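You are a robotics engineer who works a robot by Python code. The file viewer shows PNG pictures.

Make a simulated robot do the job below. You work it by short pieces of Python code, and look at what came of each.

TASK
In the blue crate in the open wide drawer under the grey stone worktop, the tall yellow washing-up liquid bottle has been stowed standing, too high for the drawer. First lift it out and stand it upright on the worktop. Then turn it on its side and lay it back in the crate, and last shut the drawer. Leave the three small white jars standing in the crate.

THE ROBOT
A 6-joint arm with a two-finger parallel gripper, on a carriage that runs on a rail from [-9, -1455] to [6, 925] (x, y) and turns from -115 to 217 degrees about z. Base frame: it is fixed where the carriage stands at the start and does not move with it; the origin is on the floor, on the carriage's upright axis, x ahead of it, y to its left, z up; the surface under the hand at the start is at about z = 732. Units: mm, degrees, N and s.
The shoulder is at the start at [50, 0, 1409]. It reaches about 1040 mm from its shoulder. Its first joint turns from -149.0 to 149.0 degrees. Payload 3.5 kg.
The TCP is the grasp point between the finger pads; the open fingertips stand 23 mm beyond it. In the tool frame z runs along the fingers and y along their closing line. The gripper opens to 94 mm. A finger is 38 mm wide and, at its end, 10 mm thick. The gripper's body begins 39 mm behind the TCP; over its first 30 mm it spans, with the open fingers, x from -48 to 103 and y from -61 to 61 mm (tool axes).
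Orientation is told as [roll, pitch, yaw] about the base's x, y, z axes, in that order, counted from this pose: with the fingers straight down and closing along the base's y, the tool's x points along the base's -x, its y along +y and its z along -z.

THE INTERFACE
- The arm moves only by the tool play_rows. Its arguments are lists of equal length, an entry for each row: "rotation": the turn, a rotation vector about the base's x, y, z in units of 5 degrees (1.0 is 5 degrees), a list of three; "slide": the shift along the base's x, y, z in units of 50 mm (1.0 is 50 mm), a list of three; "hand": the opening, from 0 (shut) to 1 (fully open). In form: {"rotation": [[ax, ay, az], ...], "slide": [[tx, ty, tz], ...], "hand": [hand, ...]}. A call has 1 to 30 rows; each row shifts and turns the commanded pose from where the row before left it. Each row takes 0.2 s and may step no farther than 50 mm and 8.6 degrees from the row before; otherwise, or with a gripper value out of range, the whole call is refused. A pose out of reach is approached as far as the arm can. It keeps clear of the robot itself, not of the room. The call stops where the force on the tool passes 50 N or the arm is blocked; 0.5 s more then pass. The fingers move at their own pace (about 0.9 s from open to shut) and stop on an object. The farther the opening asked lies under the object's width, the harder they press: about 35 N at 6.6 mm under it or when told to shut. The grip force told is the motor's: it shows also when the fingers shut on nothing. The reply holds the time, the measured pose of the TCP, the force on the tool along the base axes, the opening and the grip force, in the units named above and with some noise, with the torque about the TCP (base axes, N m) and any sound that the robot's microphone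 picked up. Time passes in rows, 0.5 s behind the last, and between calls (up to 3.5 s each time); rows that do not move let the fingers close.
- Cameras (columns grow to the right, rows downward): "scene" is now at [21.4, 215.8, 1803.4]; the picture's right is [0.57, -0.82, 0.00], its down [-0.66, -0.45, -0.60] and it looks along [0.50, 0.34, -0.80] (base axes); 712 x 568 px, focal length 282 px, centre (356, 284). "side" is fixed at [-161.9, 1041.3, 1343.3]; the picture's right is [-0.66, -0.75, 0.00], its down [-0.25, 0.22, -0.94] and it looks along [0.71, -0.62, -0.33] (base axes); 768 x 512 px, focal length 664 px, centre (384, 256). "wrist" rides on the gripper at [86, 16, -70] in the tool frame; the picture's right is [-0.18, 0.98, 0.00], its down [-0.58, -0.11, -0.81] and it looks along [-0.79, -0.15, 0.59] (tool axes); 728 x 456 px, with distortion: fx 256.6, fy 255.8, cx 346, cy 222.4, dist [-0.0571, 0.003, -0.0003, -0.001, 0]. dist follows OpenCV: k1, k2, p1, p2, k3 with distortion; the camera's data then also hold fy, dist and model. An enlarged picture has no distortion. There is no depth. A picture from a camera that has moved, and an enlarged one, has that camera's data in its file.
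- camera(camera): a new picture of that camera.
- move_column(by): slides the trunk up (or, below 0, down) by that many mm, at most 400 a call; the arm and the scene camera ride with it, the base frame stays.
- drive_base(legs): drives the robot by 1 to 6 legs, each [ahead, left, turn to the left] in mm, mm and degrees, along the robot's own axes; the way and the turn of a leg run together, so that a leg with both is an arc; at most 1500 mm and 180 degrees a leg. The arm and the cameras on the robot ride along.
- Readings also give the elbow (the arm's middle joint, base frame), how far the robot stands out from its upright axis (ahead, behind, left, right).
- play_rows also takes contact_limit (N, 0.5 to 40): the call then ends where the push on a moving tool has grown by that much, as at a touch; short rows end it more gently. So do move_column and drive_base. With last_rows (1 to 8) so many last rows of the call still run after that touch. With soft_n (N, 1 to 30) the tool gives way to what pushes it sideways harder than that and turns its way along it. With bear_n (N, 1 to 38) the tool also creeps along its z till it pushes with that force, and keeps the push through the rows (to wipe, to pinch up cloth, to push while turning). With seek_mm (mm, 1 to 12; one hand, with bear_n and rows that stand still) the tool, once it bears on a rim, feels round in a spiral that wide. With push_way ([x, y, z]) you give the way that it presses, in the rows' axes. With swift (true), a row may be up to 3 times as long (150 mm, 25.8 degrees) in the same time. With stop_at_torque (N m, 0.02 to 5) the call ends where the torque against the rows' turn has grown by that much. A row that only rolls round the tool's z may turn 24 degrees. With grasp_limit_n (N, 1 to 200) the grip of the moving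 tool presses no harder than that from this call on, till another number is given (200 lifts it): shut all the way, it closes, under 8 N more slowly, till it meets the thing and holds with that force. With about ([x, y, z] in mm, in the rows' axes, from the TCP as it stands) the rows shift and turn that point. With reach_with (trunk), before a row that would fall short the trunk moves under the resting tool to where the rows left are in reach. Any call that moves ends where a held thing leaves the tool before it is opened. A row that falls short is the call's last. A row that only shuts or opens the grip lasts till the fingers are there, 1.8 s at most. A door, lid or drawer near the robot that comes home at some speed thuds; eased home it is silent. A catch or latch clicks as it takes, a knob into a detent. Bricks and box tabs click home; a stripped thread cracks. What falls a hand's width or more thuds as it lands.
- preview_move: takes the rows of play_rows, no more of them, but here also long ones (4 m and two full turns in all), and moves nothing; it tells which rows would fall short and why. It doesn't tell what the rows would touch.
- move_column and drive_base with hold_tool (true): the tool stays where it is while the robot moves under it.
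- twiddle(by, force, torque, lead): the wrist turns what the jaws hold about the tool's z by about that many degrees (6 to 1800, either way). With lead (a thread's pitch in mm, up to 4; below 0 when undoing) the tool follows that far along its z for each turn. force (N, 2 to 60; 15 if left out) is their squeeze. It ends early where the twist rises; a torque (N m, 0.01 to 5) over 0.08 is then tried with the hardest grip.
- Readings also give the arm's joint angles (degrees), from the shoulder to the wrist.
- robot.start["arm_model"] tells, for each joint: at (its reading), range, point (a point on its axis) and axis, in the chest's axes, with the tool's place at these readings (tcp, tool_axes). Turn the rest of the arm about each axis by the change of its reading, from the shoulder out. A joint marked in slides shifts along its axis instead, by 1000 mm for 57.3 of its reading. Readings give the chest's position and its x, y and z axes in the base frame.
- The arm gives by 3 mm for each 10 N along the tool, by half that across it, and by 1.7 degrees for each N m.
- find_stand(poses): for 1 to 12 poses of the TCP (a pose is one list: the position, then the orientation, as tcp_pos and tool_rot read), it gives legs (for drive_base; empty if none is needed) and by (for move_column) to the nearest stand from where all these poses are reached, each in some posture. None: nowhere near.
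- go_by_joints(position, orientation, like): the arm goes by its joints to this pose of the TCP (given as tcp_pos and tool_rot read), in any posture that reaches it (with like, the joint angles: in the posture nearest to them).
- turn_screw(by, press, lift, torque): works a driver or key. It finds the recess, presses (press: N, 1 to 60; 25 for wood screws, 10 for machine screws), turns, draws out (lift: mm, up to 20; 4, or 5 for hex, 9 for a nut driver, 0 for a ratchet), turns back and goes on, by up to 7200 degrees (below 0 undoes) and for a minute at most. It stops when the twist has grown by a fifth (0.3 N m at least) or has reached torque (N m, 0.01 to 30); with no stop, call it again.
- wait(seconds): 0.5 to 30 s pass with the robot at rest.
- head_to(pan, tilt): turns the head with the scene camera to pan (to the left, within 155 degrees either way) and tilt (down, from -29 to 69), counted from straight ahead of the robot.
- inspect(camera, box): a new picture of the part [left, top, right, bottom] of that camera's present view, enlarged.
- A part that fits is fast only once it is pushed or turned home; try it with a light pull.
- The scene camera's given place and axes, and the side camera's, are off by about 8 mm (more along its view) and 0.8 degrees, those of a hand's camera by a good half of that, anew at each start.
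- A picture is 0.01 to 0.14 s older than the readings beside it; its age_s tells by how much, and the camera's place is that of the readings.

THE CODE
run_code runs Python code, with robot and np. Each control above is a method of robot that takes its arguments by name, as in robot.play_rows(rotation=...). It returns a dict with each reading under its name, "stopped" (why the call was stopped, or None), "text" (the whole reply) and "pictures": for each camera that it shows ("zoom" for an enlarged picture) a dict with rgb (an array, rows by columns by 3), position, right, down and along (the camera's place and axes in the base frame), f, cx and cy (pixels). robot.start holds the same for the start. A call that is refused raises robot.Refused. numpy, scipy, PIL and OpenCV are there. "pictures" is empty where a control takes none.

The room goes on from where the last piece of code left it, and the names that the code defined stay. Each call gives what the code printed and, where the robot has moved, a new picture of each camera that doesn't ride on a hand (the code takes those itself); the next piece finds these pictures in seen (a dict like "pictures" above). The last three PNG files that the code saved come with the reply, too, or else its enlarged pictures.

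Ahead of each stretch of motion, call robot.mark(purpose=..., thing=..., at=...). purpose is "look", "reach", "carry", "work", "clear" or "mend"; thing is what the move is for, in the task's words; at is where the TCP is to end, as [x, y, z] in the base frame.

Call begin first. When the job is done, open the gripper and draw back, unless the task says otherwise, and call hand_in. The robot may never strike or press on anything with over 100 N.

Request:
begin()

```text
The code runs in /workdir/runs/start0.
clock: 0.0
tcp_pos: [609.0, 439.3, 1236.5]
tool_rot: [0.0, 0.1, 0.1]
contact_force: [-0.6, 0.2, -0.7]
wrist_torque: [0.02, -0.05, 0.02]
finger_gap: 94.1
grip_force: 0.0
joint angles: [-38.2, 0.0, 7.8, 10.0, 0.0, -90.0, 38.2]
elbow: [527.4, 379.0, 1410.8]
trunk travel left (down, up): [-934.0, 36.0]
robot x, y, heading: [-3.0, -0.7, 0.0]
stands out: [661.0, 287.0, 1136.0, 1665.0]
chest position: [-0.7, 0.7, 1409.3]
chest axes: [[1.0, 0.0, 0.0], [0.0, 1.0, 0.0], [0.0, 0.0, 1.0]]
head pan, tilt: [34.6, 52.8]
at 0 s; pictures: scene, side
```

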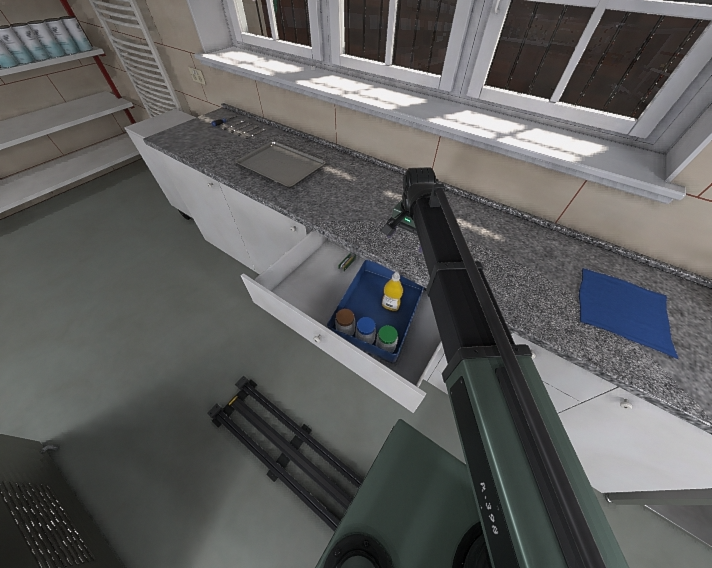

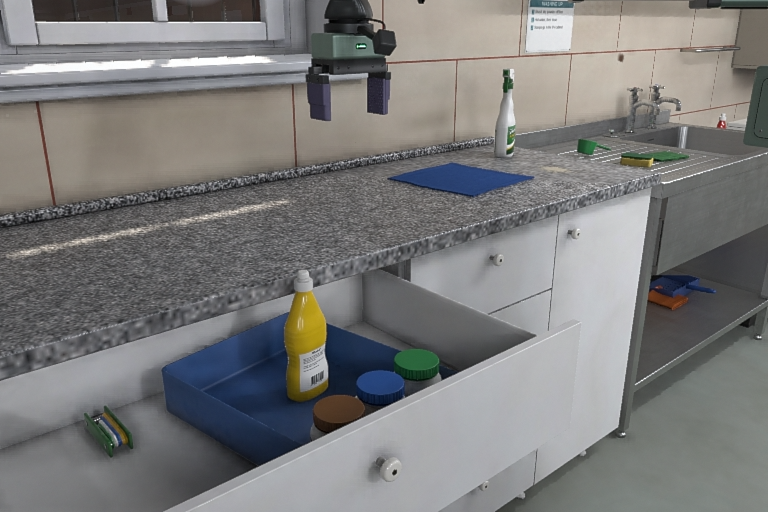

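```python
from PIL import Image
import json
print({k:v for k,v in robot.start.items() if k not in ('pictures','text')})
S0=robot.start['pictures']
for k,p in S0.items(): print(k,{a:b for a,b in p.items() if a!='rgb'})
w0=robot.camera(camera='wrist')['pictures']['wrist']
print({a:b for a,b in w0.items() if a!='rgb'})
Image.fromarray(w0['rgb']).resize((1456,912),Image.LANCZOS).save('w0.png')
z1=robot.inspect(camera='scene',box=[310,240,450,380])['pictures']['zoom']
z2=robot.inspect(camera='side',box=[150,250,480,480])['pictures']['zoom']
for z in (z1,z2): print({a:b for a,b in z.items() if a!='rgb'}, z['rgb'].shape)
Image.fromarray(z1['rgb']).save('z1.png');Image.fromarray(z2['rgb']).save('z2.png')
```

```text
{'stopped': None, 'clock': 0.0, 'tcp_pos': [609.0, 439.3, 1236.5], 'tool_rot': [0.0, 0.1, 0.1], 'contact_force': [-0.6, 0.2, -0.7], 'wrist_torque': [0.02, -0.05, 0.02], 'finger_gap': 94.1, 'grip_force': 0.0, 'joint angles': [-38.2, 0.0, 7.8, 10.0, 0.0, -90.0, 38.2], 'elbow': [527.4, 379.0, 1410.8], 'trunk travel left (down, up)': [-934.0, 36.0], 'robot x, y, heading': [-3.0, -0.7, 0.0], 'stands out': [661.0, 287.0, 1136.0, 1665.0], 'chest position': [-0.7, 0.7, 1409.3], 'chest axes': [[1.0, 0.0, 0.0], [0.0, 1.0, 0.0], [0.0, 0.0, 1.0]], 'head pan, tilt': [34.6, 52.8], 'arm_model': {'at': [-38.2, 0.0, 7.82, 10.04, 0.0, -90.0, 38.2], 'range': [[-147.0, 147.0], [0.0, 0.0], [0.0, 14.0], [0.0, 14.0], [-164.0, 164.0], [-115.0, 115.0], [-172.0, 172.0]], 'point': [[50.0, 0.0, -110.0], [50.0, 0.0, 0.0], [377.3, 257.5, 0.0], [530.7, 378.3, 0.0], [530.7, 378.3, 0.0], [609.3, 440.2, 0.0], [609.3, 440.2, -65.0]], 'axis': [[0.0, 0.0, -1.0], [0.0, 0.0, 0.0], [0.7859, 0.6184, 0.0], [0.7859, 0.6184, 0.0], [0.7859, 0.6184, 0.0], [0.6184, -0.7858, 0.0001], [0.0, -0.0001, -1.0]], 'slides':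 [False, False, True, True, False, False, False], 'tcp': [609.3, 440.2, -172.0], 'tool_axes': [[-1.0, 0.0, 0.0], [0.0, 1.0, -0.0001], [0.0, -0.0001, -1.0]]}}
scene {'position': array([  21.4,  215.8, 1803.4]), 'right': array([ 0.5686, -0.8226,  0.    ]), 'down': array([-0.6555, -0.453 , -0.6043]), 'along': array([ 0.4971,  0.3436, -0.7968]), 'f': 281.7, 'cx': 356.0, 'cy': 284.0, 'age_s': 0.045}
wrist {'position': array([ 522.9,  456.8, 1306. ]), 'right': array([0.185 , 0.9827, 0.001 ]), 'down': array([ 0.5816, -0.1103,  0.8059]), 'along': array([ 0.7921, -0.1485, -0.592 ]), 'f': 256.6, 'cx': 346.0, 'cy': 222.4, 'fy': 255.8, 'dist': array([-0.0571,  0.003 , -0.0003, -0.001 ,  0.    ]), 'model': 'radial', 'age_s': 0.029}
side {'position': array([-161.9, 1041.3, 1343.3]), 'right': array([-0.6568, -0.7541,  0.    ]), 'down': array([-0.2502,  0.2179, -0.9434]), 'along': array([ 0.7114, -0.6196, -0.3318]), 'f': 663.5, 'cx': 384.0, 'cy': 256.0, 'age_s': 0.048}
{'position': array([ 522.9,  456.8, 1306. ]), 'right': array([0.185 , 0.9827, 0.001 ]), 'down': array([ 0.5816, -0.1103,  0.8059]), 'along': array([ 0.7921, -0.1485, -0.592 ]), 'f': 256.6, 'cx': 346.0, 'cy': 222.4, 'fy': 255.8, 'dist': array([-0.0571,  0.003 , -0.0003, -0.001 ,  0.    ]), 'model': 'radial', 'age_s': 0.029}
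{'position': array([  21.4,  215.8, 1803.4]), 'right': array([ 0.5686, -0.8226,  0.    ]), 'down': array([-0.6555, -0.453 , -0.6043]), 'along': array([ 0.4971,  0.3436, -0.7968]), 'f': 1142.8, 'cx': 258.6, 'cy': 178.5, 'age_s': 0.045} (568, 712, 3)
{'position': array([-161.9, 1041.3, 1343.3]), 'right': array([-0.6568, -0.7541,  0.    ]), 'down': array([-0.2502,  0.2179, -0.9434]), 'along': array([ 0.7114, -0.6196, -0.3318]), 'f': 1477.1, 'cx': 537.6, 'cy': 13.4, 'age_s': 0.048} (512, 768, 3)
at 0 s; pictures: w0.png, z1.png, z2.png
```

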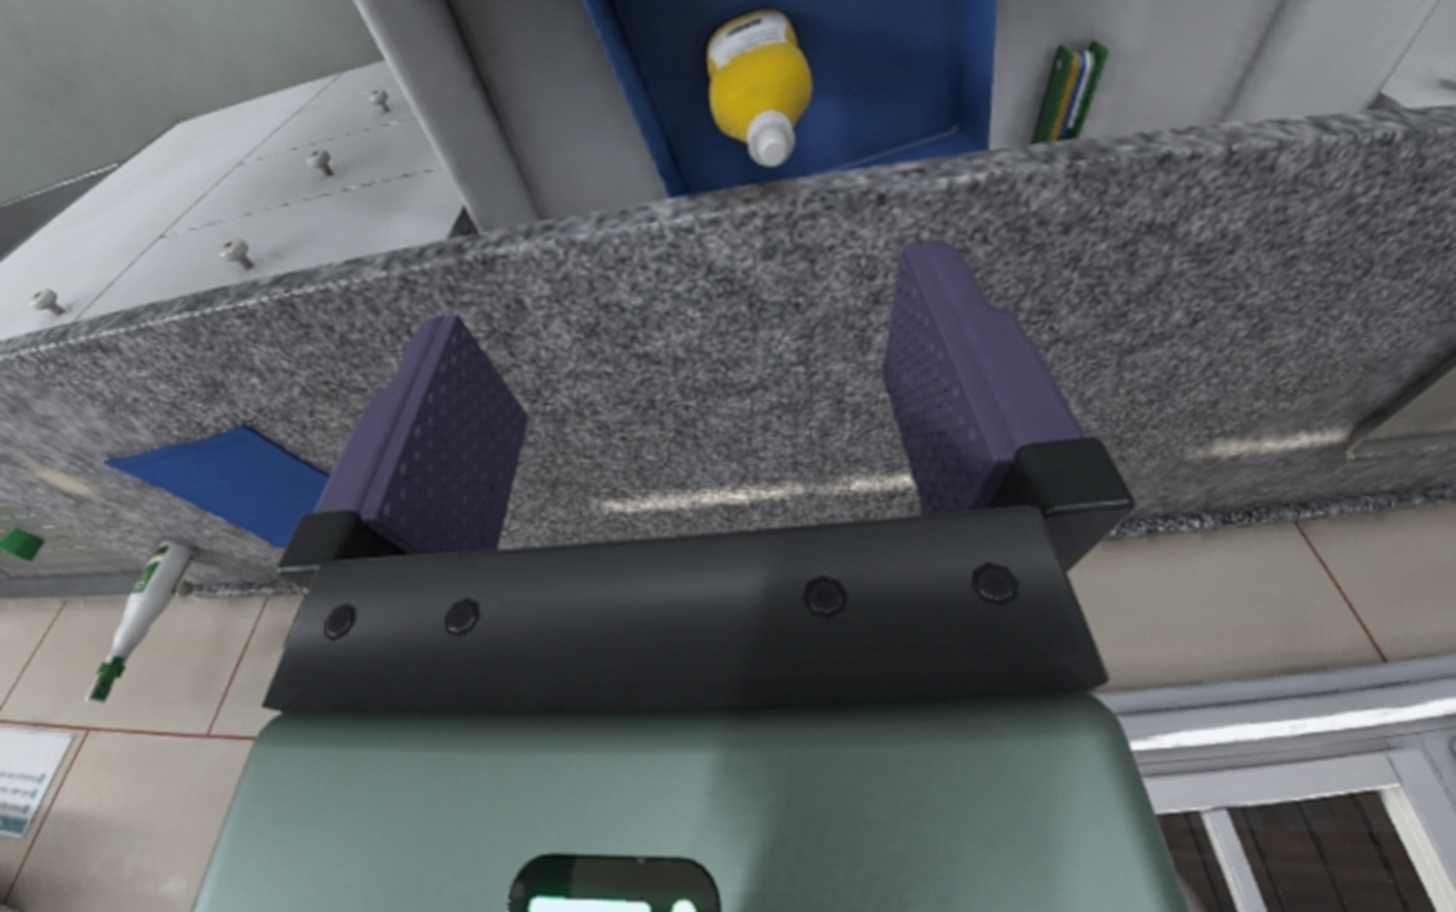

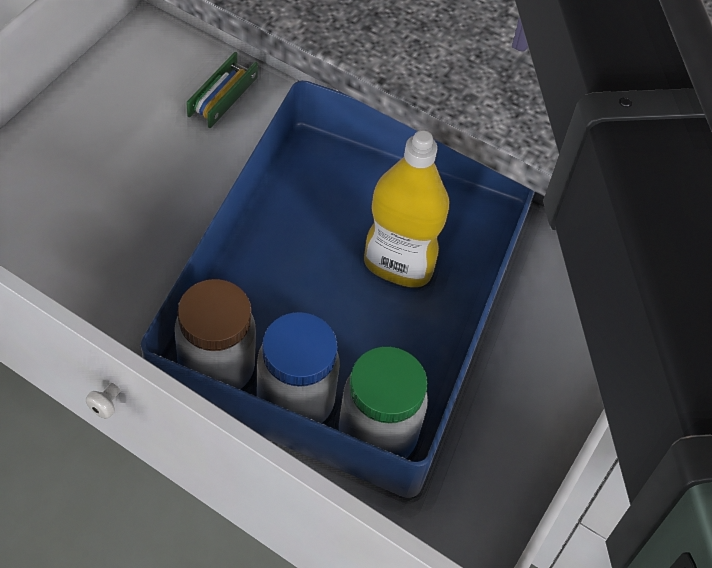

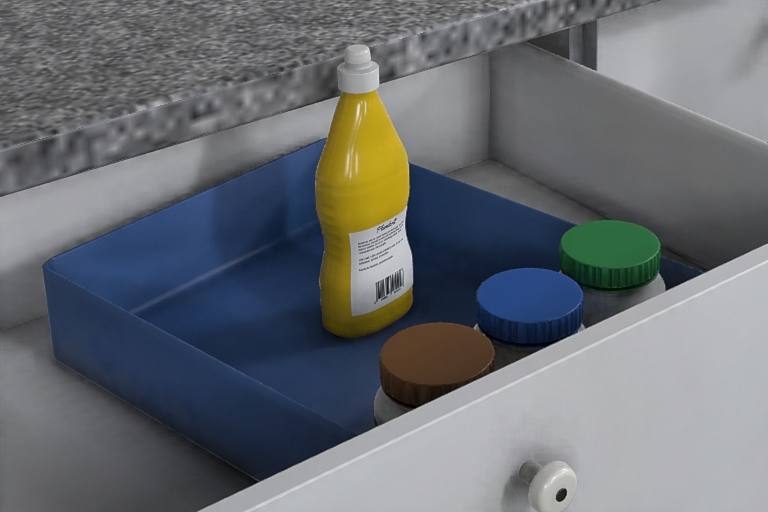

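```python
import cv2
from scipy.spatial.transform import Rotation as Rot
np.set_printoptions(precision=1,suppress=True)
def ray(p,u,v):
    if p.get('dist') is not None and 'model' in p:
        K=np.array([[p['f'],0,p['cx']],[0,p['fy'],p['cy']],[0,0,1]])
        x,y=cv2.undistortPoints(np.array([[[u,v]]],float),K,np.array(p['dist'],float))[0,0]
    else:
        x=(u-p['cx'])/p['f'];y=(v-p['cy'])/p.get('fy',p['f'])
    d=np.array(p['along'])+x*np.array(p['right'])+y*np.array(p['down'])
    return np.array(p['position'],float),d/np.linalg.norm(d)
def proj(p,X):
    d=np.array(X,float)-p['position'];z=d@p['along'];x=d@p['right']/z;y=d@p['down']/z
    if p.get('dist') is not None and 'model' in p:
        k1,k2,p1,p2,k3=p['dist'];r2=x*x+y*y;s=1+k1*r2+k2*r2*r2
        x,y=x*s+2*p1*x*y+p2*(r2+2*x*x),y*s+p1*(r2+2*y*y)+2*p2*x*y
    return np.array([p['cx']+p['f']*x,p['cy']+p.get('fy',p['f'])*y])
def tri(*obs):
    A=np.zeros((3,3));b=np.zeros(3);R=[]
    for p,u,v in obs:
        o,d=ray(p,u,v);M=np.eye(3)-np.outer(d,d);A+=M;b+=M@o;R.append((o,M))
    X=np.linalg.solve(A,b)
    return X,np.array([np.linalg.norm(M@(X-o)) for o,M in R])
def onz(p,u,v,z):
    o,d=ray(p,u,v);return o+d*(z-o[2])/d[2]
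def onx(p,u,v,x):
    o,d=ray(p,u,v);return o+d*(x-o[0])/d[0]
def ony(p,u,v,y):
    o,d=ray(p,u,v);return o+d*(y-o[1])/d[1]
print('cap top',tri((z1,423,137),(z2,357,49),(w0,385,74.5)))
print('cap top',tri((z1,423,137),(z2,357,49)))
print('brown',tri((z1,214,311),(z2,437,351)))
print('blue',tri((z1,300,344),(z2,529,293)))
print('green',tri((z1,389,381),(z2,610,242)))
print('knob',tri((z1,96,409),(z2,561,495)))
print('crate back-left',tri((z1,300,82),(z2,46,265)))
a=robot.inspect(camera='scene',box=[365,260,425,320])['pictures']['zoom']
b=robot.inspect(camera='side',box=[230,260,380,410])['pictures']['zoom']
c=robot.inspect(camera='wrist',box=[280,0,540,130])['pictures']['zoom']
za,zb,zc=a,b,c
for n,z in (('a',a),('b',b),('c',c)): Image.fromarray(z['rgb']).save(n+'.png'); print({a:b for a,b in z.items() if a in('f','cx','cy')}, z['rgb'].shape)
```

```text
cap top (array([678. , 479.9, 961.7]), array([2. , 3.2, 1.2]))
cap top (array([679. , 480.2, 961.5]), array([2.6, 2.6]))
brown (array([463.8, 573.7, 849.5]), array([3.5, 3.5]))
blue (array([480.8, 485.5, 848.8]), array([3.1, 3.1]))
green (array([496.2, 396.8, 848.4]), array([3.8, 3.8]))
knob (array([320.1, 602.9, 843.3]), array([2., 2.]))
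crate back-left (array([784.7, 685.3, 814.7]), array([3.4, 3.4]))
{'f': 2666.5, 'cx': -13.2, 'cy': 227.2} (568, 712, 3)
{'f': 2264.8, 'cx': 653.7, 'cy': -13.7} (512, 768, 3)
{'f': 664.1, 'cx': 178.7, 'cy': 662.8} (453, 728, 3)
at 0 s; pictures: a.png, b.png, c.png
```

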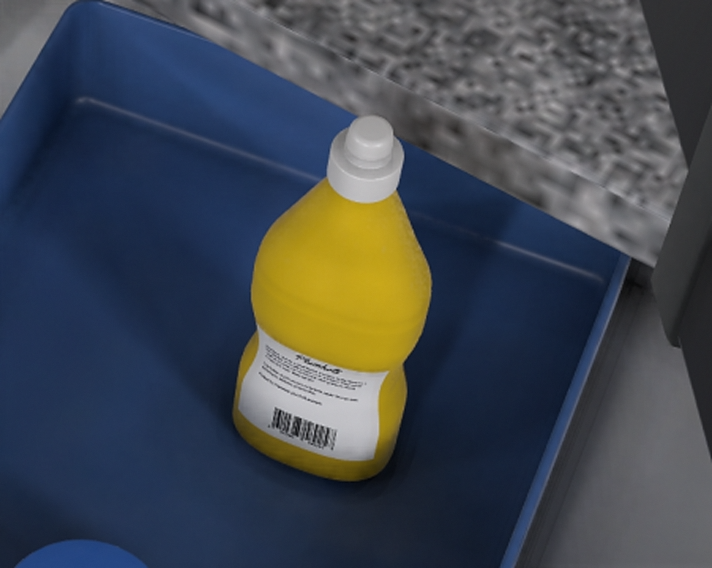

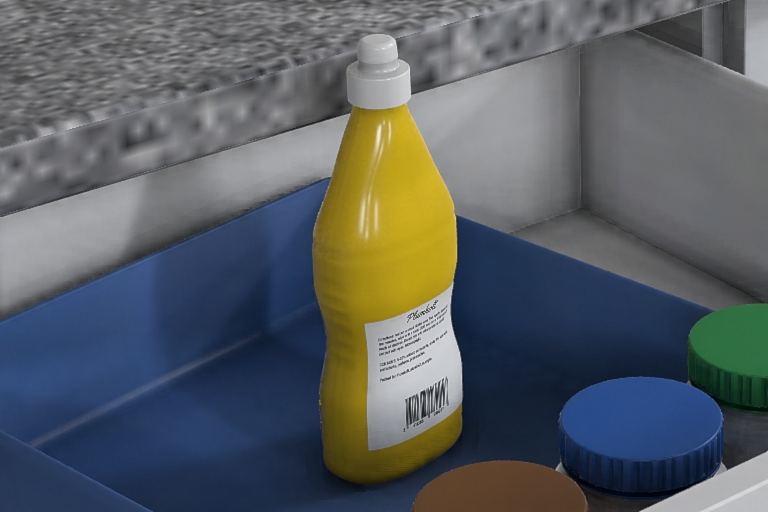

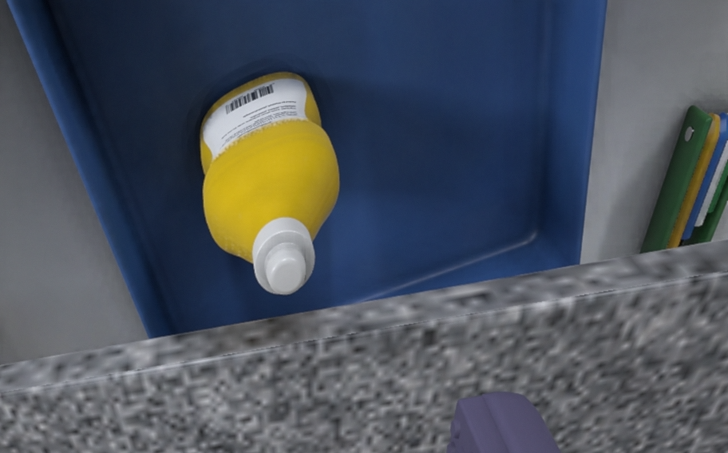

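```python
print('cap top',tri((za,370,129),(zb,377,41),(zc,287,272)))
print('label bottom-left',tri((za,239,412),(zb,369,450),(zc,305,82)))
print('label top-left',tri((za,256,325),(zb,365,323)))
print('label bottom-right',tri((za,374,459),(zb,462,404),(zc,203,128)))
print('label top-right',tri((za,388,372),(zb,453,283)))
print('barcode TL',tri((za,274,407),(zb,405,400)))
print('barcode TR',tri((za,336,429),(zb,448,377)))
print('crate inner corner back left',tri((za,80,98),(zc,537,236),(z2,130,312)))
sc=S0['scene'];sd=S0['side']
for n,cam,box in (('a','scene',[230,215,350,335]),('b','scene',[380,320,480,420]),('c','side',[440,200,680,400])):
    z=robot.inspect(camera=cam,box=box)['pictures']['zoom'];globals()['y'+n]=z
    Image.fromarray(z['rgb']).save(n+'.png')
```

```text
cap top (array([678.2, 480.9, 962.1]), array([2.3, 2.2, 0.8]))
label bottom-left (array([654.9, 511. , 761.8]), array([5.9, 3.5, 2.9]))
label top-left (array([655.6, 508.1, 830.3]), array([3.8, 3.8]))
label bottom-right (array([668.3, 445.4, 757.8]), array([3.4, 2.6, 1.1]))
label top-right (array([668.6, 447.5, 827. ]), array([3.1, 3.1]))
barcode TL (array([650.3, 490.9, 784.8]), array([3.5, 3.5]))
barcode TR (array([655.8, 461.4, 784.6]), array([3.1, 3.1]))
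crate inner corner back left (array([748.3, 657.3, 791.1]), array([ 4.1, 15.2, 14.7]))
at 0 s; pictures: a.png, b.png, c.png
```

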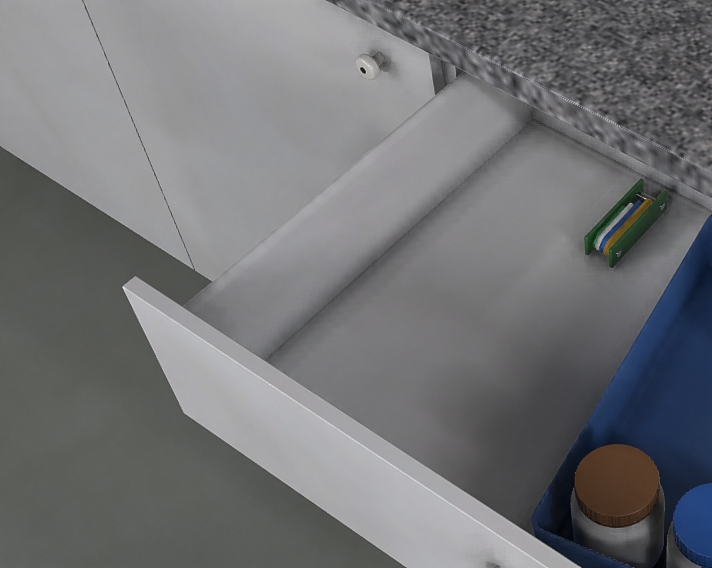

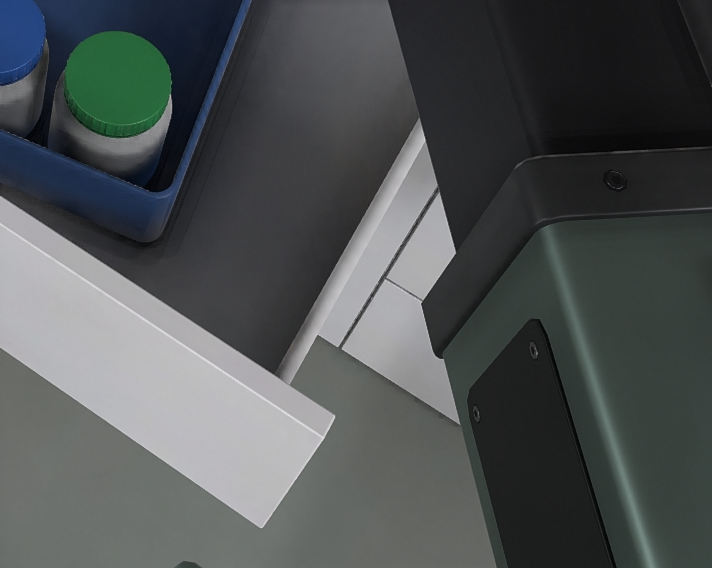

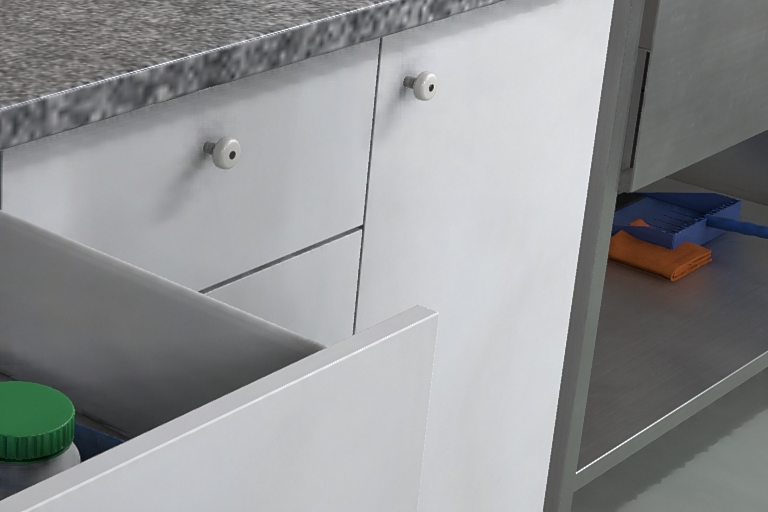

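```python
print('front top outer right',tri((yb,324,437),(yc,438,313)))
print('front top inner right',tri((yb,335,416),(yc,418,305)))
zt=tri((yb,324,437),(yc,438,313))[0][2]
print('front top outer left',onz(ya,123,287,zt),'inner',onz(ya,135,277,zt))
print('front bottom right',onx(yb,262,528,350), 'left',onx(ya,184,413,350))
# blue cloth corners
print('cloth', tri((sc,583,268),(sd,389,179),(w0,194,290)) )
print('cloth', tri((sc,583,268),(sd,389,179)))
print('cloth', tri((sc,581,320),(sd,473,196),(w0,122,213)))
print('cloth', tri((sc,677,358),(sd,534,177),(w0,53,231)))
print('cloth', tri((sc,666,295),(sd,452,163)))
for z in (940,950,960,970):
    print(z,'wrist edge',onz(zc,10,393,z),onz(zc,720,273,z),' side',onz(z2,5,148,z),onz(yc,5,106,z),onz(yc,380,2,z),'scene',onz(za,380,72,z),onz(ya,560,96,z))
for nm,(u,v) in dict(FL=(141,349),FR=(428,468),BR=(533,192),BL=(300,82)).items(): print(nm,onz(z1,u,v,814))
print(onz(z2,46,265,814),onz(z2,350,432,814),onz(z2,325,141,814),onz(z2,700,270,814))
print('wrist rim',onz(zc,604,0,814),onz(zc,581,260,814),onz(zc,8,0,814),onz(zc,148,335,814))
print('floor corners',onz(za,80,98,735),onz(za,600,275,735),onz(zc,537,236,735),onz(z2,130,312,735),onz(zc,360,300,735),onz(z2,315,226,735))
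print('bottle base',onz(za,300,474,735),onz(zb,360,484,735),onz(zc,250,79,735))
```

```text
front top outer right (array([348. , 183.9, 898.6]), array([2.5, 2.5]))
front top inner right (array([361.7, 184. , 899. ]), array([2.9, 2.9]))
front top outer left [ 351.3 1021.5  898.6] inner [ 364.9 1021.6  898.6]
front bottom right [350.  182.6 676.2] left [ 350.  1028.1  695.9]
cloth (array([1122.2, -103.4,  985.1]), array([21.8, 31.2, 49.2]))
cloth (array([1139.6, -113. ,  947.5]), array([2.9, 2.9]))
cloth (array([ 872.7, -147.1,  946.1]), array([1.3, 2.5, 2.2]))
cloth (array([ 898.3, -422.8,  946.2]), array([3.6, 4.5, 2.4]))
cloth (array([1167.4, -386.5,  950.1]), array([3.4, 3.4]))
940 wrist edge [725.4 316.2 940. ] [729.8 703.5 940. ]  side [731.5 724.8 940. ] [731.8 190.4 940. ] [ 729.1 -290.   940. ] scene [723.2 497.7 940. ] [725.1 825.5 940. ]
950 wrist edge [719.9 320.  950. ] [724.1 696.7 950. ]  side [709.3 732.7 950. ] [709.6 211.5 950. ] [ 707.  -256.9  950. ] scene [715.1 494.4 950. ] [717.  818.4 950. ]
960 wrist edge [714.3 323.9 960. ] [718.5 690.  960. ]  side [687.2 740.5 960. ] [687.5 232.6 960. ] [ 684.9 -223.9  960. ] scene [707.  491.2 960. ] [708.8 811.4 960. ]
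970 wrist edge [708.8 327.7 970. ] [712.8 683.2 970. ]  side [665.  748.4 970. ] [665.3 253.7 970. ] [ 662.8 -190.9  970. ] scene [698.8 487.9 970. ] [700.7 804.3 970. ]
FL [401.6 618.1 814. ]
FR [454.  327.2 814. ]
BR [791.7 389.  814. ]
BL [781.7 682.9 814. ]
[791.8 685.  814. ] [477.6 633.1 814. ] [842.6 410.9 814. ] [474.2 331.6 814. ]
wrist rim [639.3 665.1 814. ] [774.1 690.8 814. ] [580.7 354.3 814. ] [769.7 387.5 814. ]
floor corners [785.2 684.6 735. ] [836.4 409.4 735. ] [789.6 689.7 735. ] [818.4 613.5 735. ] [813.3 556.4 735. ] [845.5 423.9 735. ]
bottle base [651.9 472.7 735. ] [674.9 506.6 735. ] [654.9 480.5 735. ]
at 0 s; pictures: none, as the robot has not moved
```

```python
for n,cam,box in (('a','scene',[370,150,530,310]),('b','scene',[400,240,620,460]),('c','side',[270,0,450,130])):
    z=robot.inspect(camera=cam,box=box)['pictures']['zoom'];globals()['x'+n]=z
    Image.fromarray(z['rgb']).save(n+'.png')
print(robot.preview_move(rotation=[[0,0,0]],slide=[[0,0,-0.5]],hand=[1])['text'])
print(robot.preview_move(rotation=[[0,0,0]],slide=[[0,0,-2]],hand=[1])['text'])
print(robot.preview_move(rotation=[[0,0,0]],slide=[[0,0,-8]],hand=[1])['text'])
print(robot.preview_move(rotation=[[0,-9,0]],slide=[[0,0,0]],hand=[1])['text'])
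print(robot.preview_move(rotation=[[0,-18,0]],slide=[[0,0,-4]],hand=[1]))
```

```text
would fall short: row 1 (row 1: the arm can't take that pose from this posture; short by 25.0 mm and 0.0 degrees; no clear posture reaches the last pose from here; with reach_with the robot looks for a place from which the rows are in reach)
would fall short: row 1 (row 1: the arm can't take that pose from this posture; short by 99.0 mm and 0.0 degrees; the last pose is in reach with the trunk moved by -100.0 mm; with reach_with the robot looks for a place from which the rows are in reach)
would fall short: row 1 (row 1: the arm can't take that pose from this posture; short by 399.0 mm and 0.0 degrees; the last pose is in reach with the trunk moved by -400.0 mm; with reach_with the robot looks for a place from which the rows are in reach)
would fall short: row 1 (row 1: the arm can't take that pose from this posture; short by 1.0 mm and 38.0 degrees; the last pose is in reach with the trunk moved by -50.0 mm; with reach_with the robot looks for a place from which the rows are in reach)
{'stopped': None, 'text': "would fall short: row 1 (row 1: the arm can't take that pose from this posture; short by 200.0 mm and 90.0 degrees; no clear posture reaches the last pose from here; with reach_with the robot looks for a place from which the rows are in reach)", 'would fall short': "row 1 (row 1: the arm can't take that pose from this posture; short by 200.0 mm and 90.0 degrees; no clear posture reaches the last pose from here; with reach_with the robot looks for a place from which the rows are in reach)", 'pictures': {}}
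at 0 s; pictures: scene, side, a.png, b.png, c.png
```

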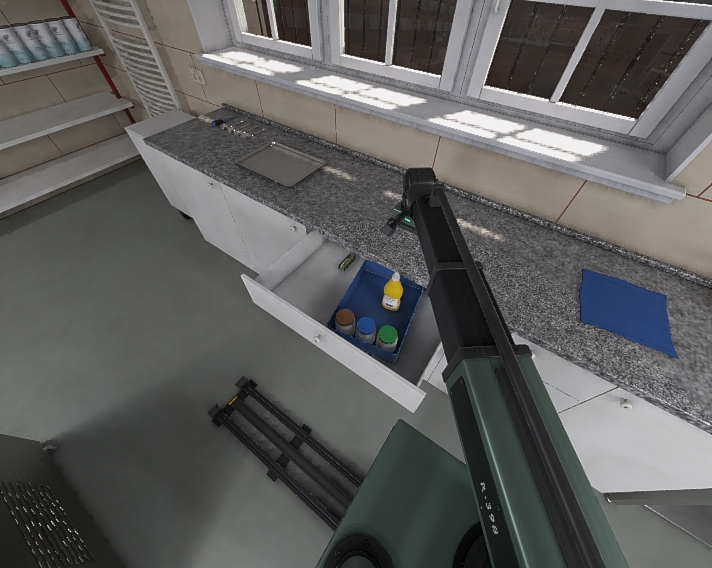

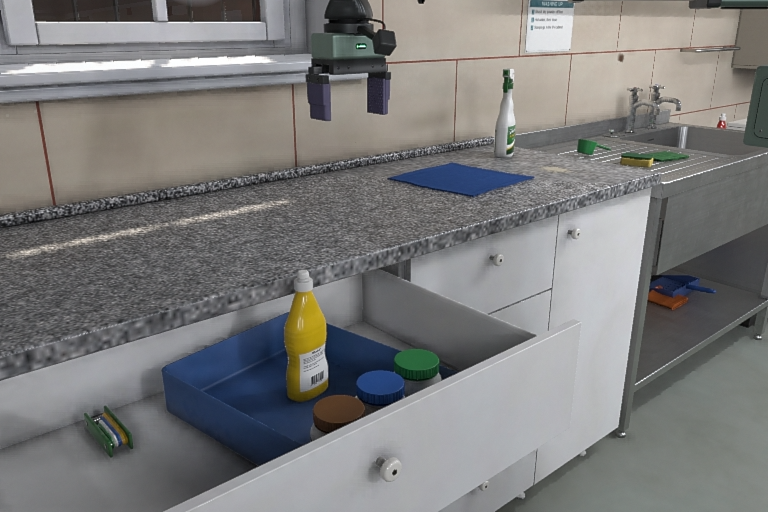

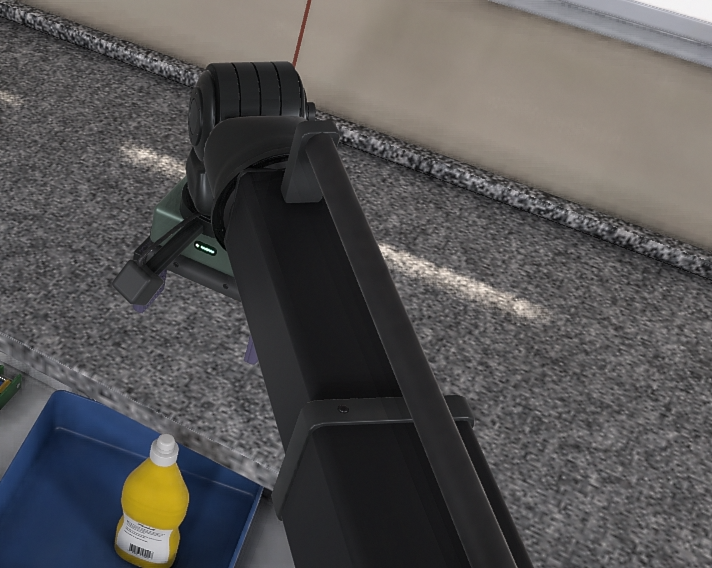

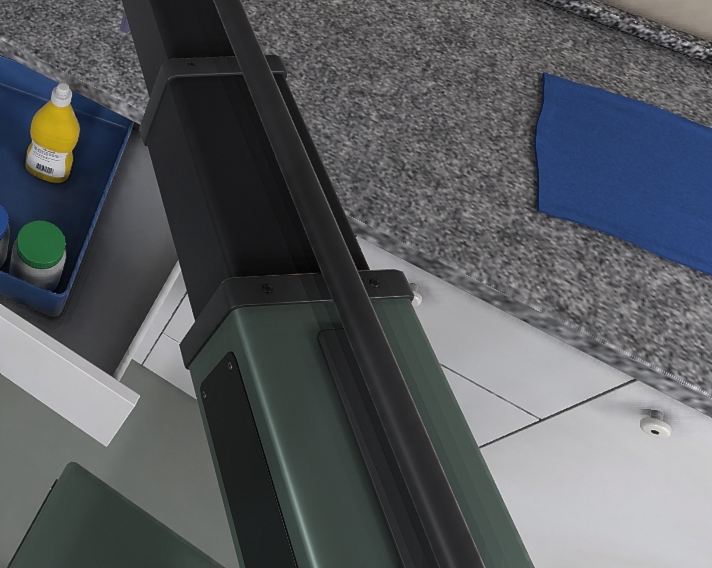

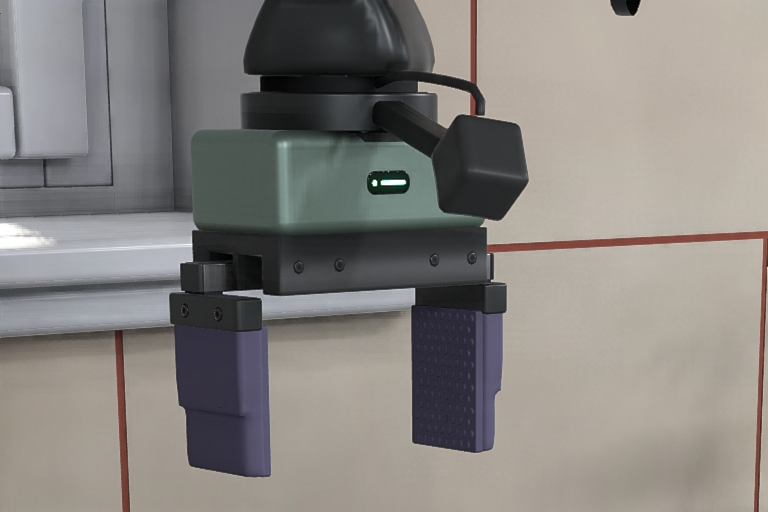

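```python
sh=np.array([49.3,0.7,1409.3]);e=np.array([0.7859,0.6184,0]);l=np.array([-0.6184,0.7859,0])
def sect(p,u,v):
    o,d=ray(p,u,v);o=o-sh
    return np.array([o@e,o@l,o[2]]),np.array([d@e,d@l,d[2]])
def show(nm,p,u,v,zs):
    o,d=sect(p,u,v)
    print(nm,[ (o+d*(z-o[2])/d[2]).round(0).tolist() for z in zs])
show('collar1 TL',xb,228,280,[30,40,50,60]);show('collar1 TR',xb,402,271,[30,40,50,60]);show('collar1 BL',xb,181,347,[-30,-40,-50,-60])
show('green TL',xb,300,480,[30,40,50,60]);show('green TR',xb,490,470,[30,40,50,60]);show('green BL',xb,215,480,[-30,-40,-50,-60])
show('collar2 TL',xa,305,403,[30,40,50]);show('collar2 TR',xa,467,396,[30,40,50]);show('collar2 BL',xa,275,500,[-30,-40,-50])
show('mid BL',xb,170,230,[-30,-40,-50]);show('mid TR',xb,345,210,[30,40,50])
show('in BL',xa,255,350,[-20,-30,-40]);show('in TR',xa,375,320,[20,30,40])
for z in (1299,1280,1250,1200):print(onz(xb,72,462,z))
a=robot.inspect(camera='side',box=[640,0,768,170])['pictures']['zoom'];xd=a
Image.fromarray(a['rgb']).save('a.png')
for X in ([49.3,0.7,1409.3],sh+e*300,sh+e*300-[0,0,50],sh+e*480-[0,0,45],sh+e*600-[0,0,45]):print(proj(sd,X))
```

```text
collar1 TL [[266.0, 32.0, 30.0], [262.0, 36.0, 40.0], [258.0, 41.0, 50.0], [253.0, 45.0, 60.0]]
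collar1 TR [[265.0, -63.0, 30.0], [261.0, -56.0, 40.0], [257.0, -49.0, 50.0], [253.0, -43.0, 60.0]]
collar1 BL [[252.0, 46.0, -30.0], [255.0, 43.0, -40.0], [259.0, 40.0, -50.0], [262.0, 36.0, -60.0]]
green TL [[168.0, 27.0, 30.0], [167.0, 32.0, 40.0], [165.0, 36.0, 50.0], [164.0, 40.0, 60.0]]
green TR [[167.0, -61.0, 30.0], [166.0, -54.0, 40.0], [164.0, -48.0, 50.0], [163.0, -41.0, 60.0]]
green BL [[181.0, 46.0, -30.0], [182.0, 43.0, -40.0], [184.0, 39.0, -50.0], [186.0, 36.0, -60.0]]
collar2 TL [[422.0, 30.0, 30.0], [414.0, 34.0, 40.0], [405.0, 39.0, 50.0]]
collar2 TR [[422.0, -50.0, 30.0], [413.0, -43.0, 40.0], [405.0, -37.0, 50.0]]
collar2 BL [[408.0, 36.0, -30.0], [415.0, 32.0, -40.0], [422.0, 28.0, -50.0]]
mid BL [[328.0, 34.0, -30.0], [334.0, 31.0, -40.0], [339.0, 27.0, -50.0]]
mid TR [[304.0, -47.0, 30.0], [299.0, -40.0, 40.0], [294.0, -34.0, 50.0]]
in BL [[507.0, 28.0, -20.0], [516.0, 24.0, -30.0], [526.0, 20.0, -40.0]]
in TR [[487.0, -25.0, 20.0], [476.0, -19.0, 30.0], [466.0, -14.0, 40.0]]
[ 147.6  214.9 1299. ]
[ 152.4  214.9 1280. ]
[ 159.9  214.8 1250. ]
[ 172.4  214.7 1200. ]
[938.4 -37.4]
[666.2 -33.6]
[660.6   9.3]
[516.6   5.7]
[425.9   6.1]
at 0 s; pictures: a.png
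```

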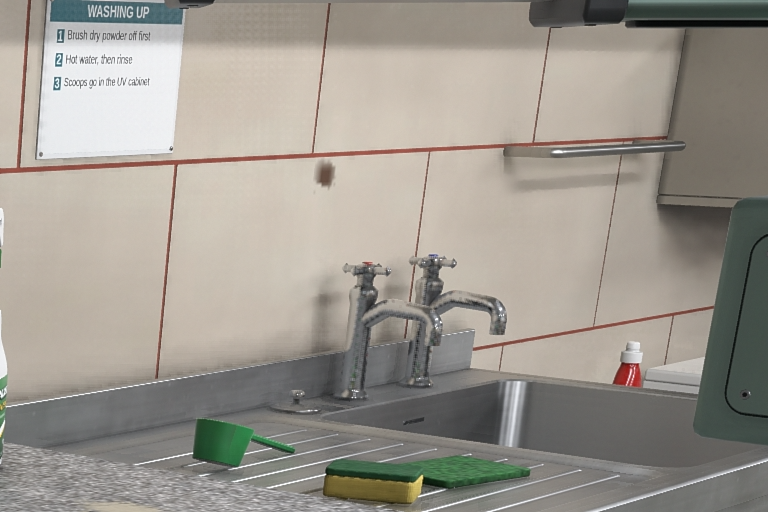

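```python
def toolR(rpy):
    return Rot.from_euler('xyz',rpy,degrees=True).as_matrix()@np.diag([-1.,1,-1])
st=robot.start
T=np.array(st['tcp_pos']);R=toolR(st['tool_rot'])
zf=robot.inspect(camera='wrist',box=[120,90,600,330])['pictures']['zoom']
im=zf['rgb'].copy()
for x in (-19,19):
    for y in (-57,-47,47,57):
        for z in (23,):
            u,v=proj(zf,T+R@[x,y,z]);print(x,y,z,round(u,1),round(v,1));cv2.circle(im,(int(round(u)),int(round(v))),1,(255,0,0),-1)
Image.fromarray(im).resize((im.shape[1]*2,im.shape[0]*2),Image.LANCZOS).save('a.png')
def ymask(rgb):
    h=cv2.cvtColor(rgb,cv2.COLOR_RGB2HSV).astype(int)
    return ((h[...,0]>18)&(h[...,0]<35)&(h[...,1]>120)&(h[...,2]>40))
def bmask(rgb):
    m=ymask(rgb).astype(np.uint8)
    return m
for n,z in (('b',za),('c',zb)):
    m=ymask(z['rgb']);im=z['rgb'].copy();im[m]=(255,0,255);Image.fromarray(im).save(n+'.png')
```

```text
-19 -57 23 208.0 233.4
-19 -47 23 230.8 230.5
-19 47 23 469.4 200.6
-19 57 23 497.8 197.0
19 -57 23 153.5 163.3
19 -47 23 181.3 158.8
19 47 23 482.7 110.3
19 57 23 519.7 104.4
at 0 s; pictures: a.png, b.png, c.png
```

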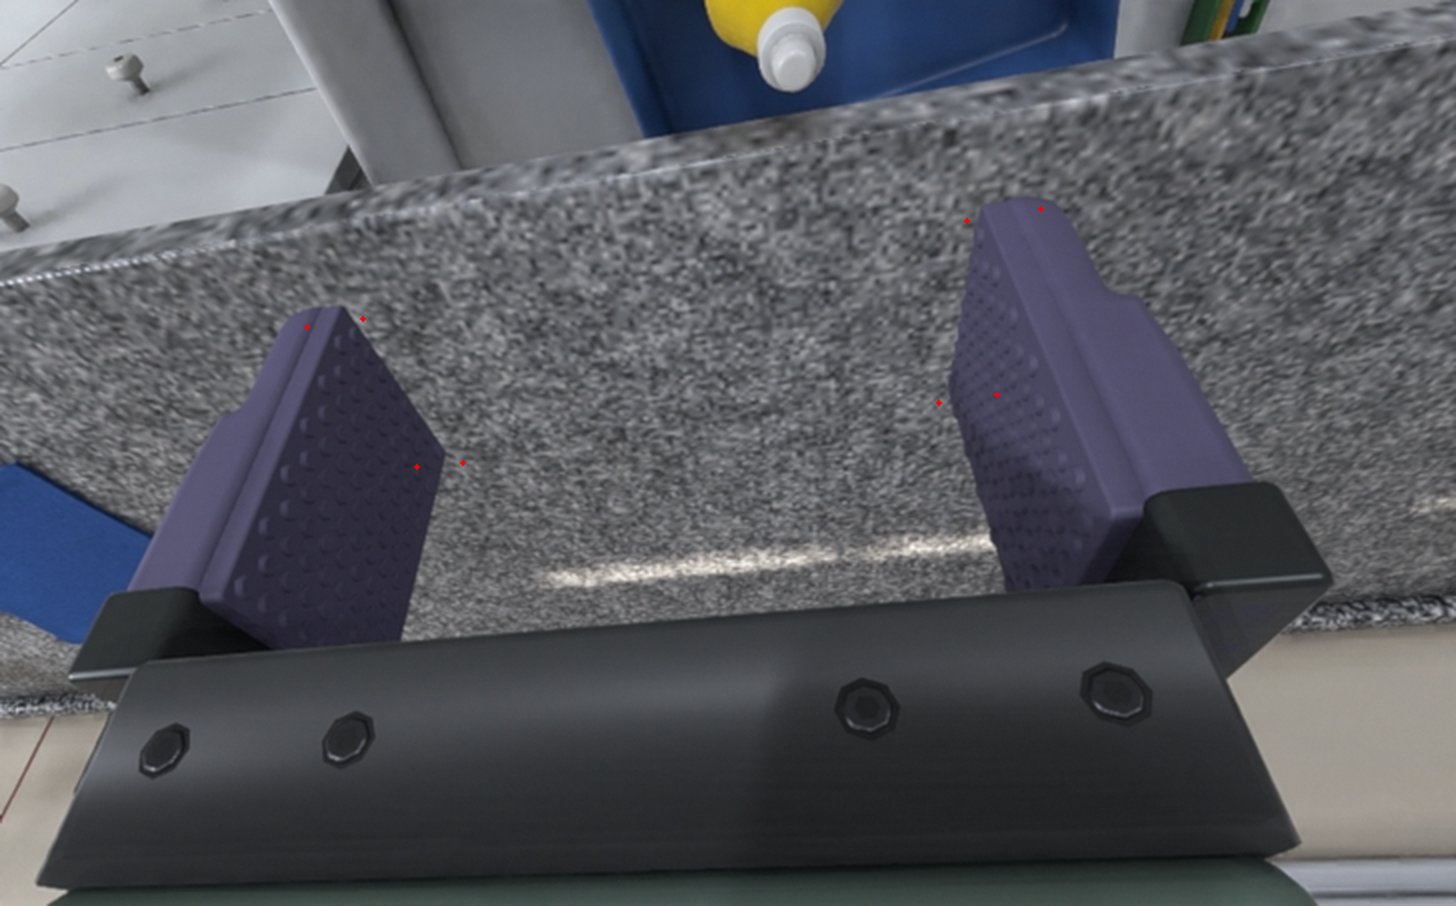

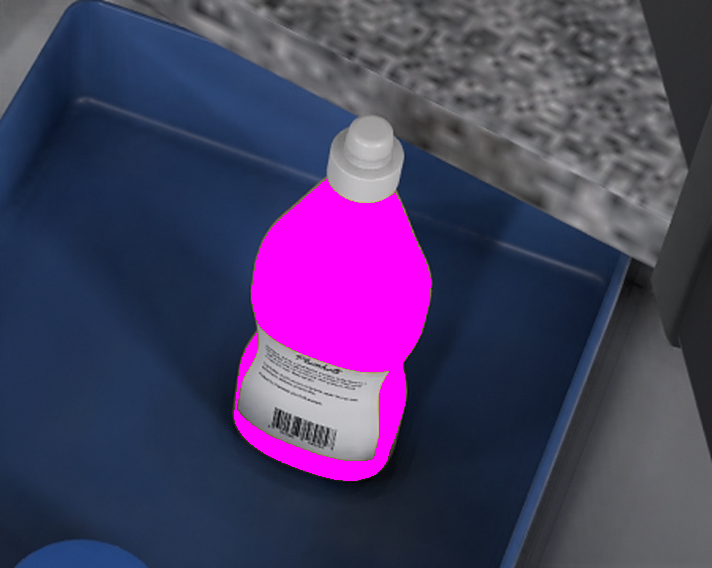

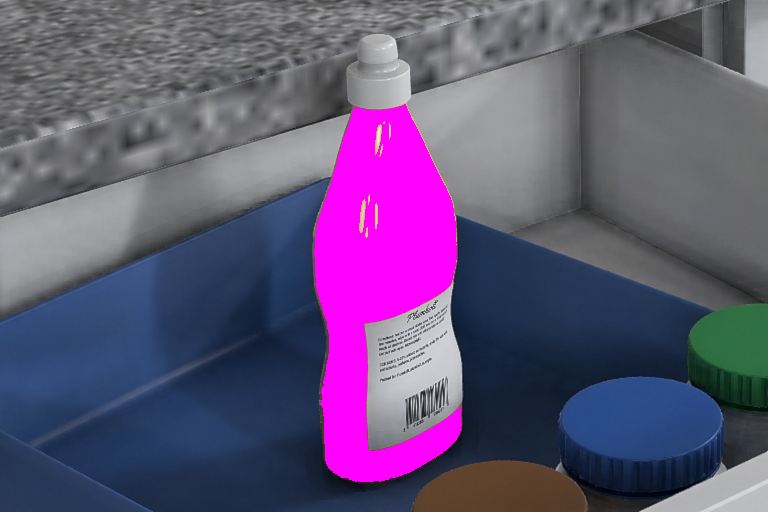

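```python
from scipy.optimize import least_squares
pts=[([19,-47,23],(345/2,307/2)),([19,47,23],(982/2,207/2)),([-19,-47,23],(446/2,452/2)),([-19,47,23],(949/2,388/2))]
def res(d):
    p=dict(zf);p['position']=zf['position']+R@d
    return np.concatenate([proj(p,T+R@X)-uv for X,uv in pts])
r=least_squares(res,[0,0,0]);print(r.x,r.fun);DW=r.x
def fixw(p):
    # wrist picture with corrected place
    p=dict(p);B=np.array([p['right'],p['down'],p['along']]);B0=np.array([zf['right'],zf['down'],zf['along']])
    p['position']=p['position']+B.T@(B0@(R@DW));return p
print('cap top',tri((za,370,129),(zb,377,41),(fixw(zc),287,272)))
C=np.array([678.2,480.9])
def vplane(p,u,v,C,n=None):
    o,d=ray(p,u,v)
    if n is None:
        n=np.array([C[0]-o[0],C[1]-o[1]]);n/=np.linalg.norm(n)
    t=((C-o[:2])@n)/(d[:2]@n);X=o+d*t
    return np.array([(X[:2]-C)@[-n[1],n[0]],X[2]])
for nm,a,b in [('nozzle',(357,52),(397,52)),('collar top',(346,70),(410,68)),('collar bot',(348,99),(411,97)),('neck',(353,108),(406,106)),('shoulder',(317,215),(454,205)),('bulge',(313,250),(457,240)),('waist',(326,345),(451,315)),('low',(320,400),(463,375)),('base',(324,460),(463,430))]:
    A=vplane(zb,*a,C);B=vplane(zb,*b,C);print('side',nm,A,B,(A-B)[0].round(1))
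n=np.array([0.982,0.19])
for nm,a,b in [('collar',(328,165),(403,170)),('bulge',(251,275),(432,295)),('waist',(257,325),(404,363)),('low',(238,365),(408,395)),('base',(234,415),(396,450))]:
    A=vplane(za,*a,C,n);B=vplane(za,*b,C,n);print('scene',nm,A,B,(A-B)[0].round(1))
```

```text
[-4.9 -0.6  2.9] [-0.3 -1.  -1.3 -3.1  2.6  2.5 -0.4  3. ]
cap top (array([680.3, 480.4, 961.4]), array([2.9, 1.7, 1.3]))
side nozzle [ 11.2 958.6] [ -7.5 957.7] 18.8
side collar top [ 16.8 949.7] [-13.4 949.2] 30.2
side collar bot [ 16.5 934.9] [-13.3 934.4] 29.8
side neck [ 14.4 930.2] [-10.8 929.9] 25.1
side shoulder [ 34.  875.3] [-32.1 876.6] 66.2
side bulge [ 36.9 856.7] [-33.  857.8] 69.9
side waist [ 33.1 804.6] [-28.9 817. ] 62.0
side low [ 37.5 774.1] [-33.9 783.1] 71.4
side base [ 37.2 739.8] [-33.  751.8] 70.2
scene collar [ 13.4 928.3] [-17.9 940.8] 31.4
scene bulge [ 40.  835.5] [-40.9 865.3] 80.9
scene waist [ 34.1 799.8] [-35.5 809.8] 69.5
scene low [ 40.5 763.4] [-40.4 786.8] 80.9
scene base [ 39.2 721.2] [-40.6 740.2] 79.8
at 0 s; pictures: none, as the robot has not moved
```

```python
L=172.0
cur=dict(robot.start)
def upd(r):
    global cur
    cur=r
    print({k:r[k] for k in ('stopped','clock','tcp_pos','tool_rot','contact_force','wrist_torque','finger_gap','grip_force','joint angles','chest position') if k in r})
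    for ln in r['text'].split('\n'):
        if 'sound' in ln or 'short' in ln or 'heard' in ln: print('!!',ln)
    return r
def pose(): return np.array(cur['tcp_pos'],float),toolR(cur['tool_rot'])
def ease(n):
    t=np.arange(1,n+1)/n
    return 0.5-0.5*np.cos(np.pi*t)
def rows_from(Ps,Rs,hands,P0=None,R0=None):
    if P0 is None: P0,R0=pose()
    rot=[];sl=[]
    for P,Rr in zip(Ps,Rs):
        rot.append((Rot.from_matrix(Rr@R0.T).as_rotvec(degrees=True)/5).tolist());sl.append(((P-P0)/50).tolist());P0,R0=P,Rr
    return dict(rotation=rot,slide=sl,hand=[float(h) for h in hands])
def path(xy,R1,n,h0,h1,s=None):
    # TCP to xy, orientation R1, wrist height kept
    P0,R0=pose();W0=P0-L*R0[:,2]
    W1=np.array([xy[0]-L*R1[0,2],xy[1]-L*R1[1,2],W0[2]])
    rv=Rot.from_matrix(R1@R0.T).as_rotvec()
    s=ease(n) if s is None else s
    Rs=[Rot.from_rotvec(rv*k).as_matrix()@R0 for k in s]
    Ps=[W0+(W1-W0)*k+L*Rr[:,2] for k,Rr in zip(s,Rs)]
    return rows_from(Ps,Rs,h0+(h1-h0)*s)
rw=path([679,480.5],toolR([0,0,11]),6,1,0.62)
print(robot.preview_move(**rw)['text'])
robot.mark(purpose='reach',thing='yellow washing-up liquid bottle',at=[679,480.5,953])
upd(robot.play_rows(**rw))
upd(robot.move_column(by=1000-cur['tcp_pos'][2]))
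w1=robot.camera(camera='wrist')['pictures']['wrist']
Image.fromarray(w1['rgb']).resize((1456,912),Image.LANCZOS).save('a.png')
zb2=robot.inspect(camera='side',box=[240,190,380,330])['pictures']['zoom'];Image.fromarray(zb2['rgb']).save('b.png')
```

```text
every row is in reach
{'stopped': None, 'clock': 1.6, 'tcp_pos': [679.9, 480.4, 1237.3], 'tool_rot': [0.0, 0.1, 11.0], 'contact_force': [-0.5, 0.5, 0.4], 'wrist_torque': [0.01, 0.0, 0.0], 'finger_gap': 58.1, 'grip_force': 0.0, 'joint angles': [-37.3, 0.0, 10.2, 12.3, 0.0, -90.1, 26.4], 'chest position': [-0.6, 0.7, 1409.3]}
{'stopped': None, 'clock': 4.7, 'tcp_pos': [679.9, 480.9, 999.3], 'tool_rot': [0.0, 0.0, 10.9], 'contact_force': [-0.3, 0.5, 0.3], 'wrist_torque': [0.01, 0.0, 0.02], 'finger_gap': 58.1, 'grip_force': 0.0, 'joint angles': [-37.4, 0.0, 10.2, 12.3, 0.0, -90.0, 26.5], 'chest position': [-0.2, -0.0, 1171.0]}
at 5 s; pictures: scene, side, a.png, b.png
```

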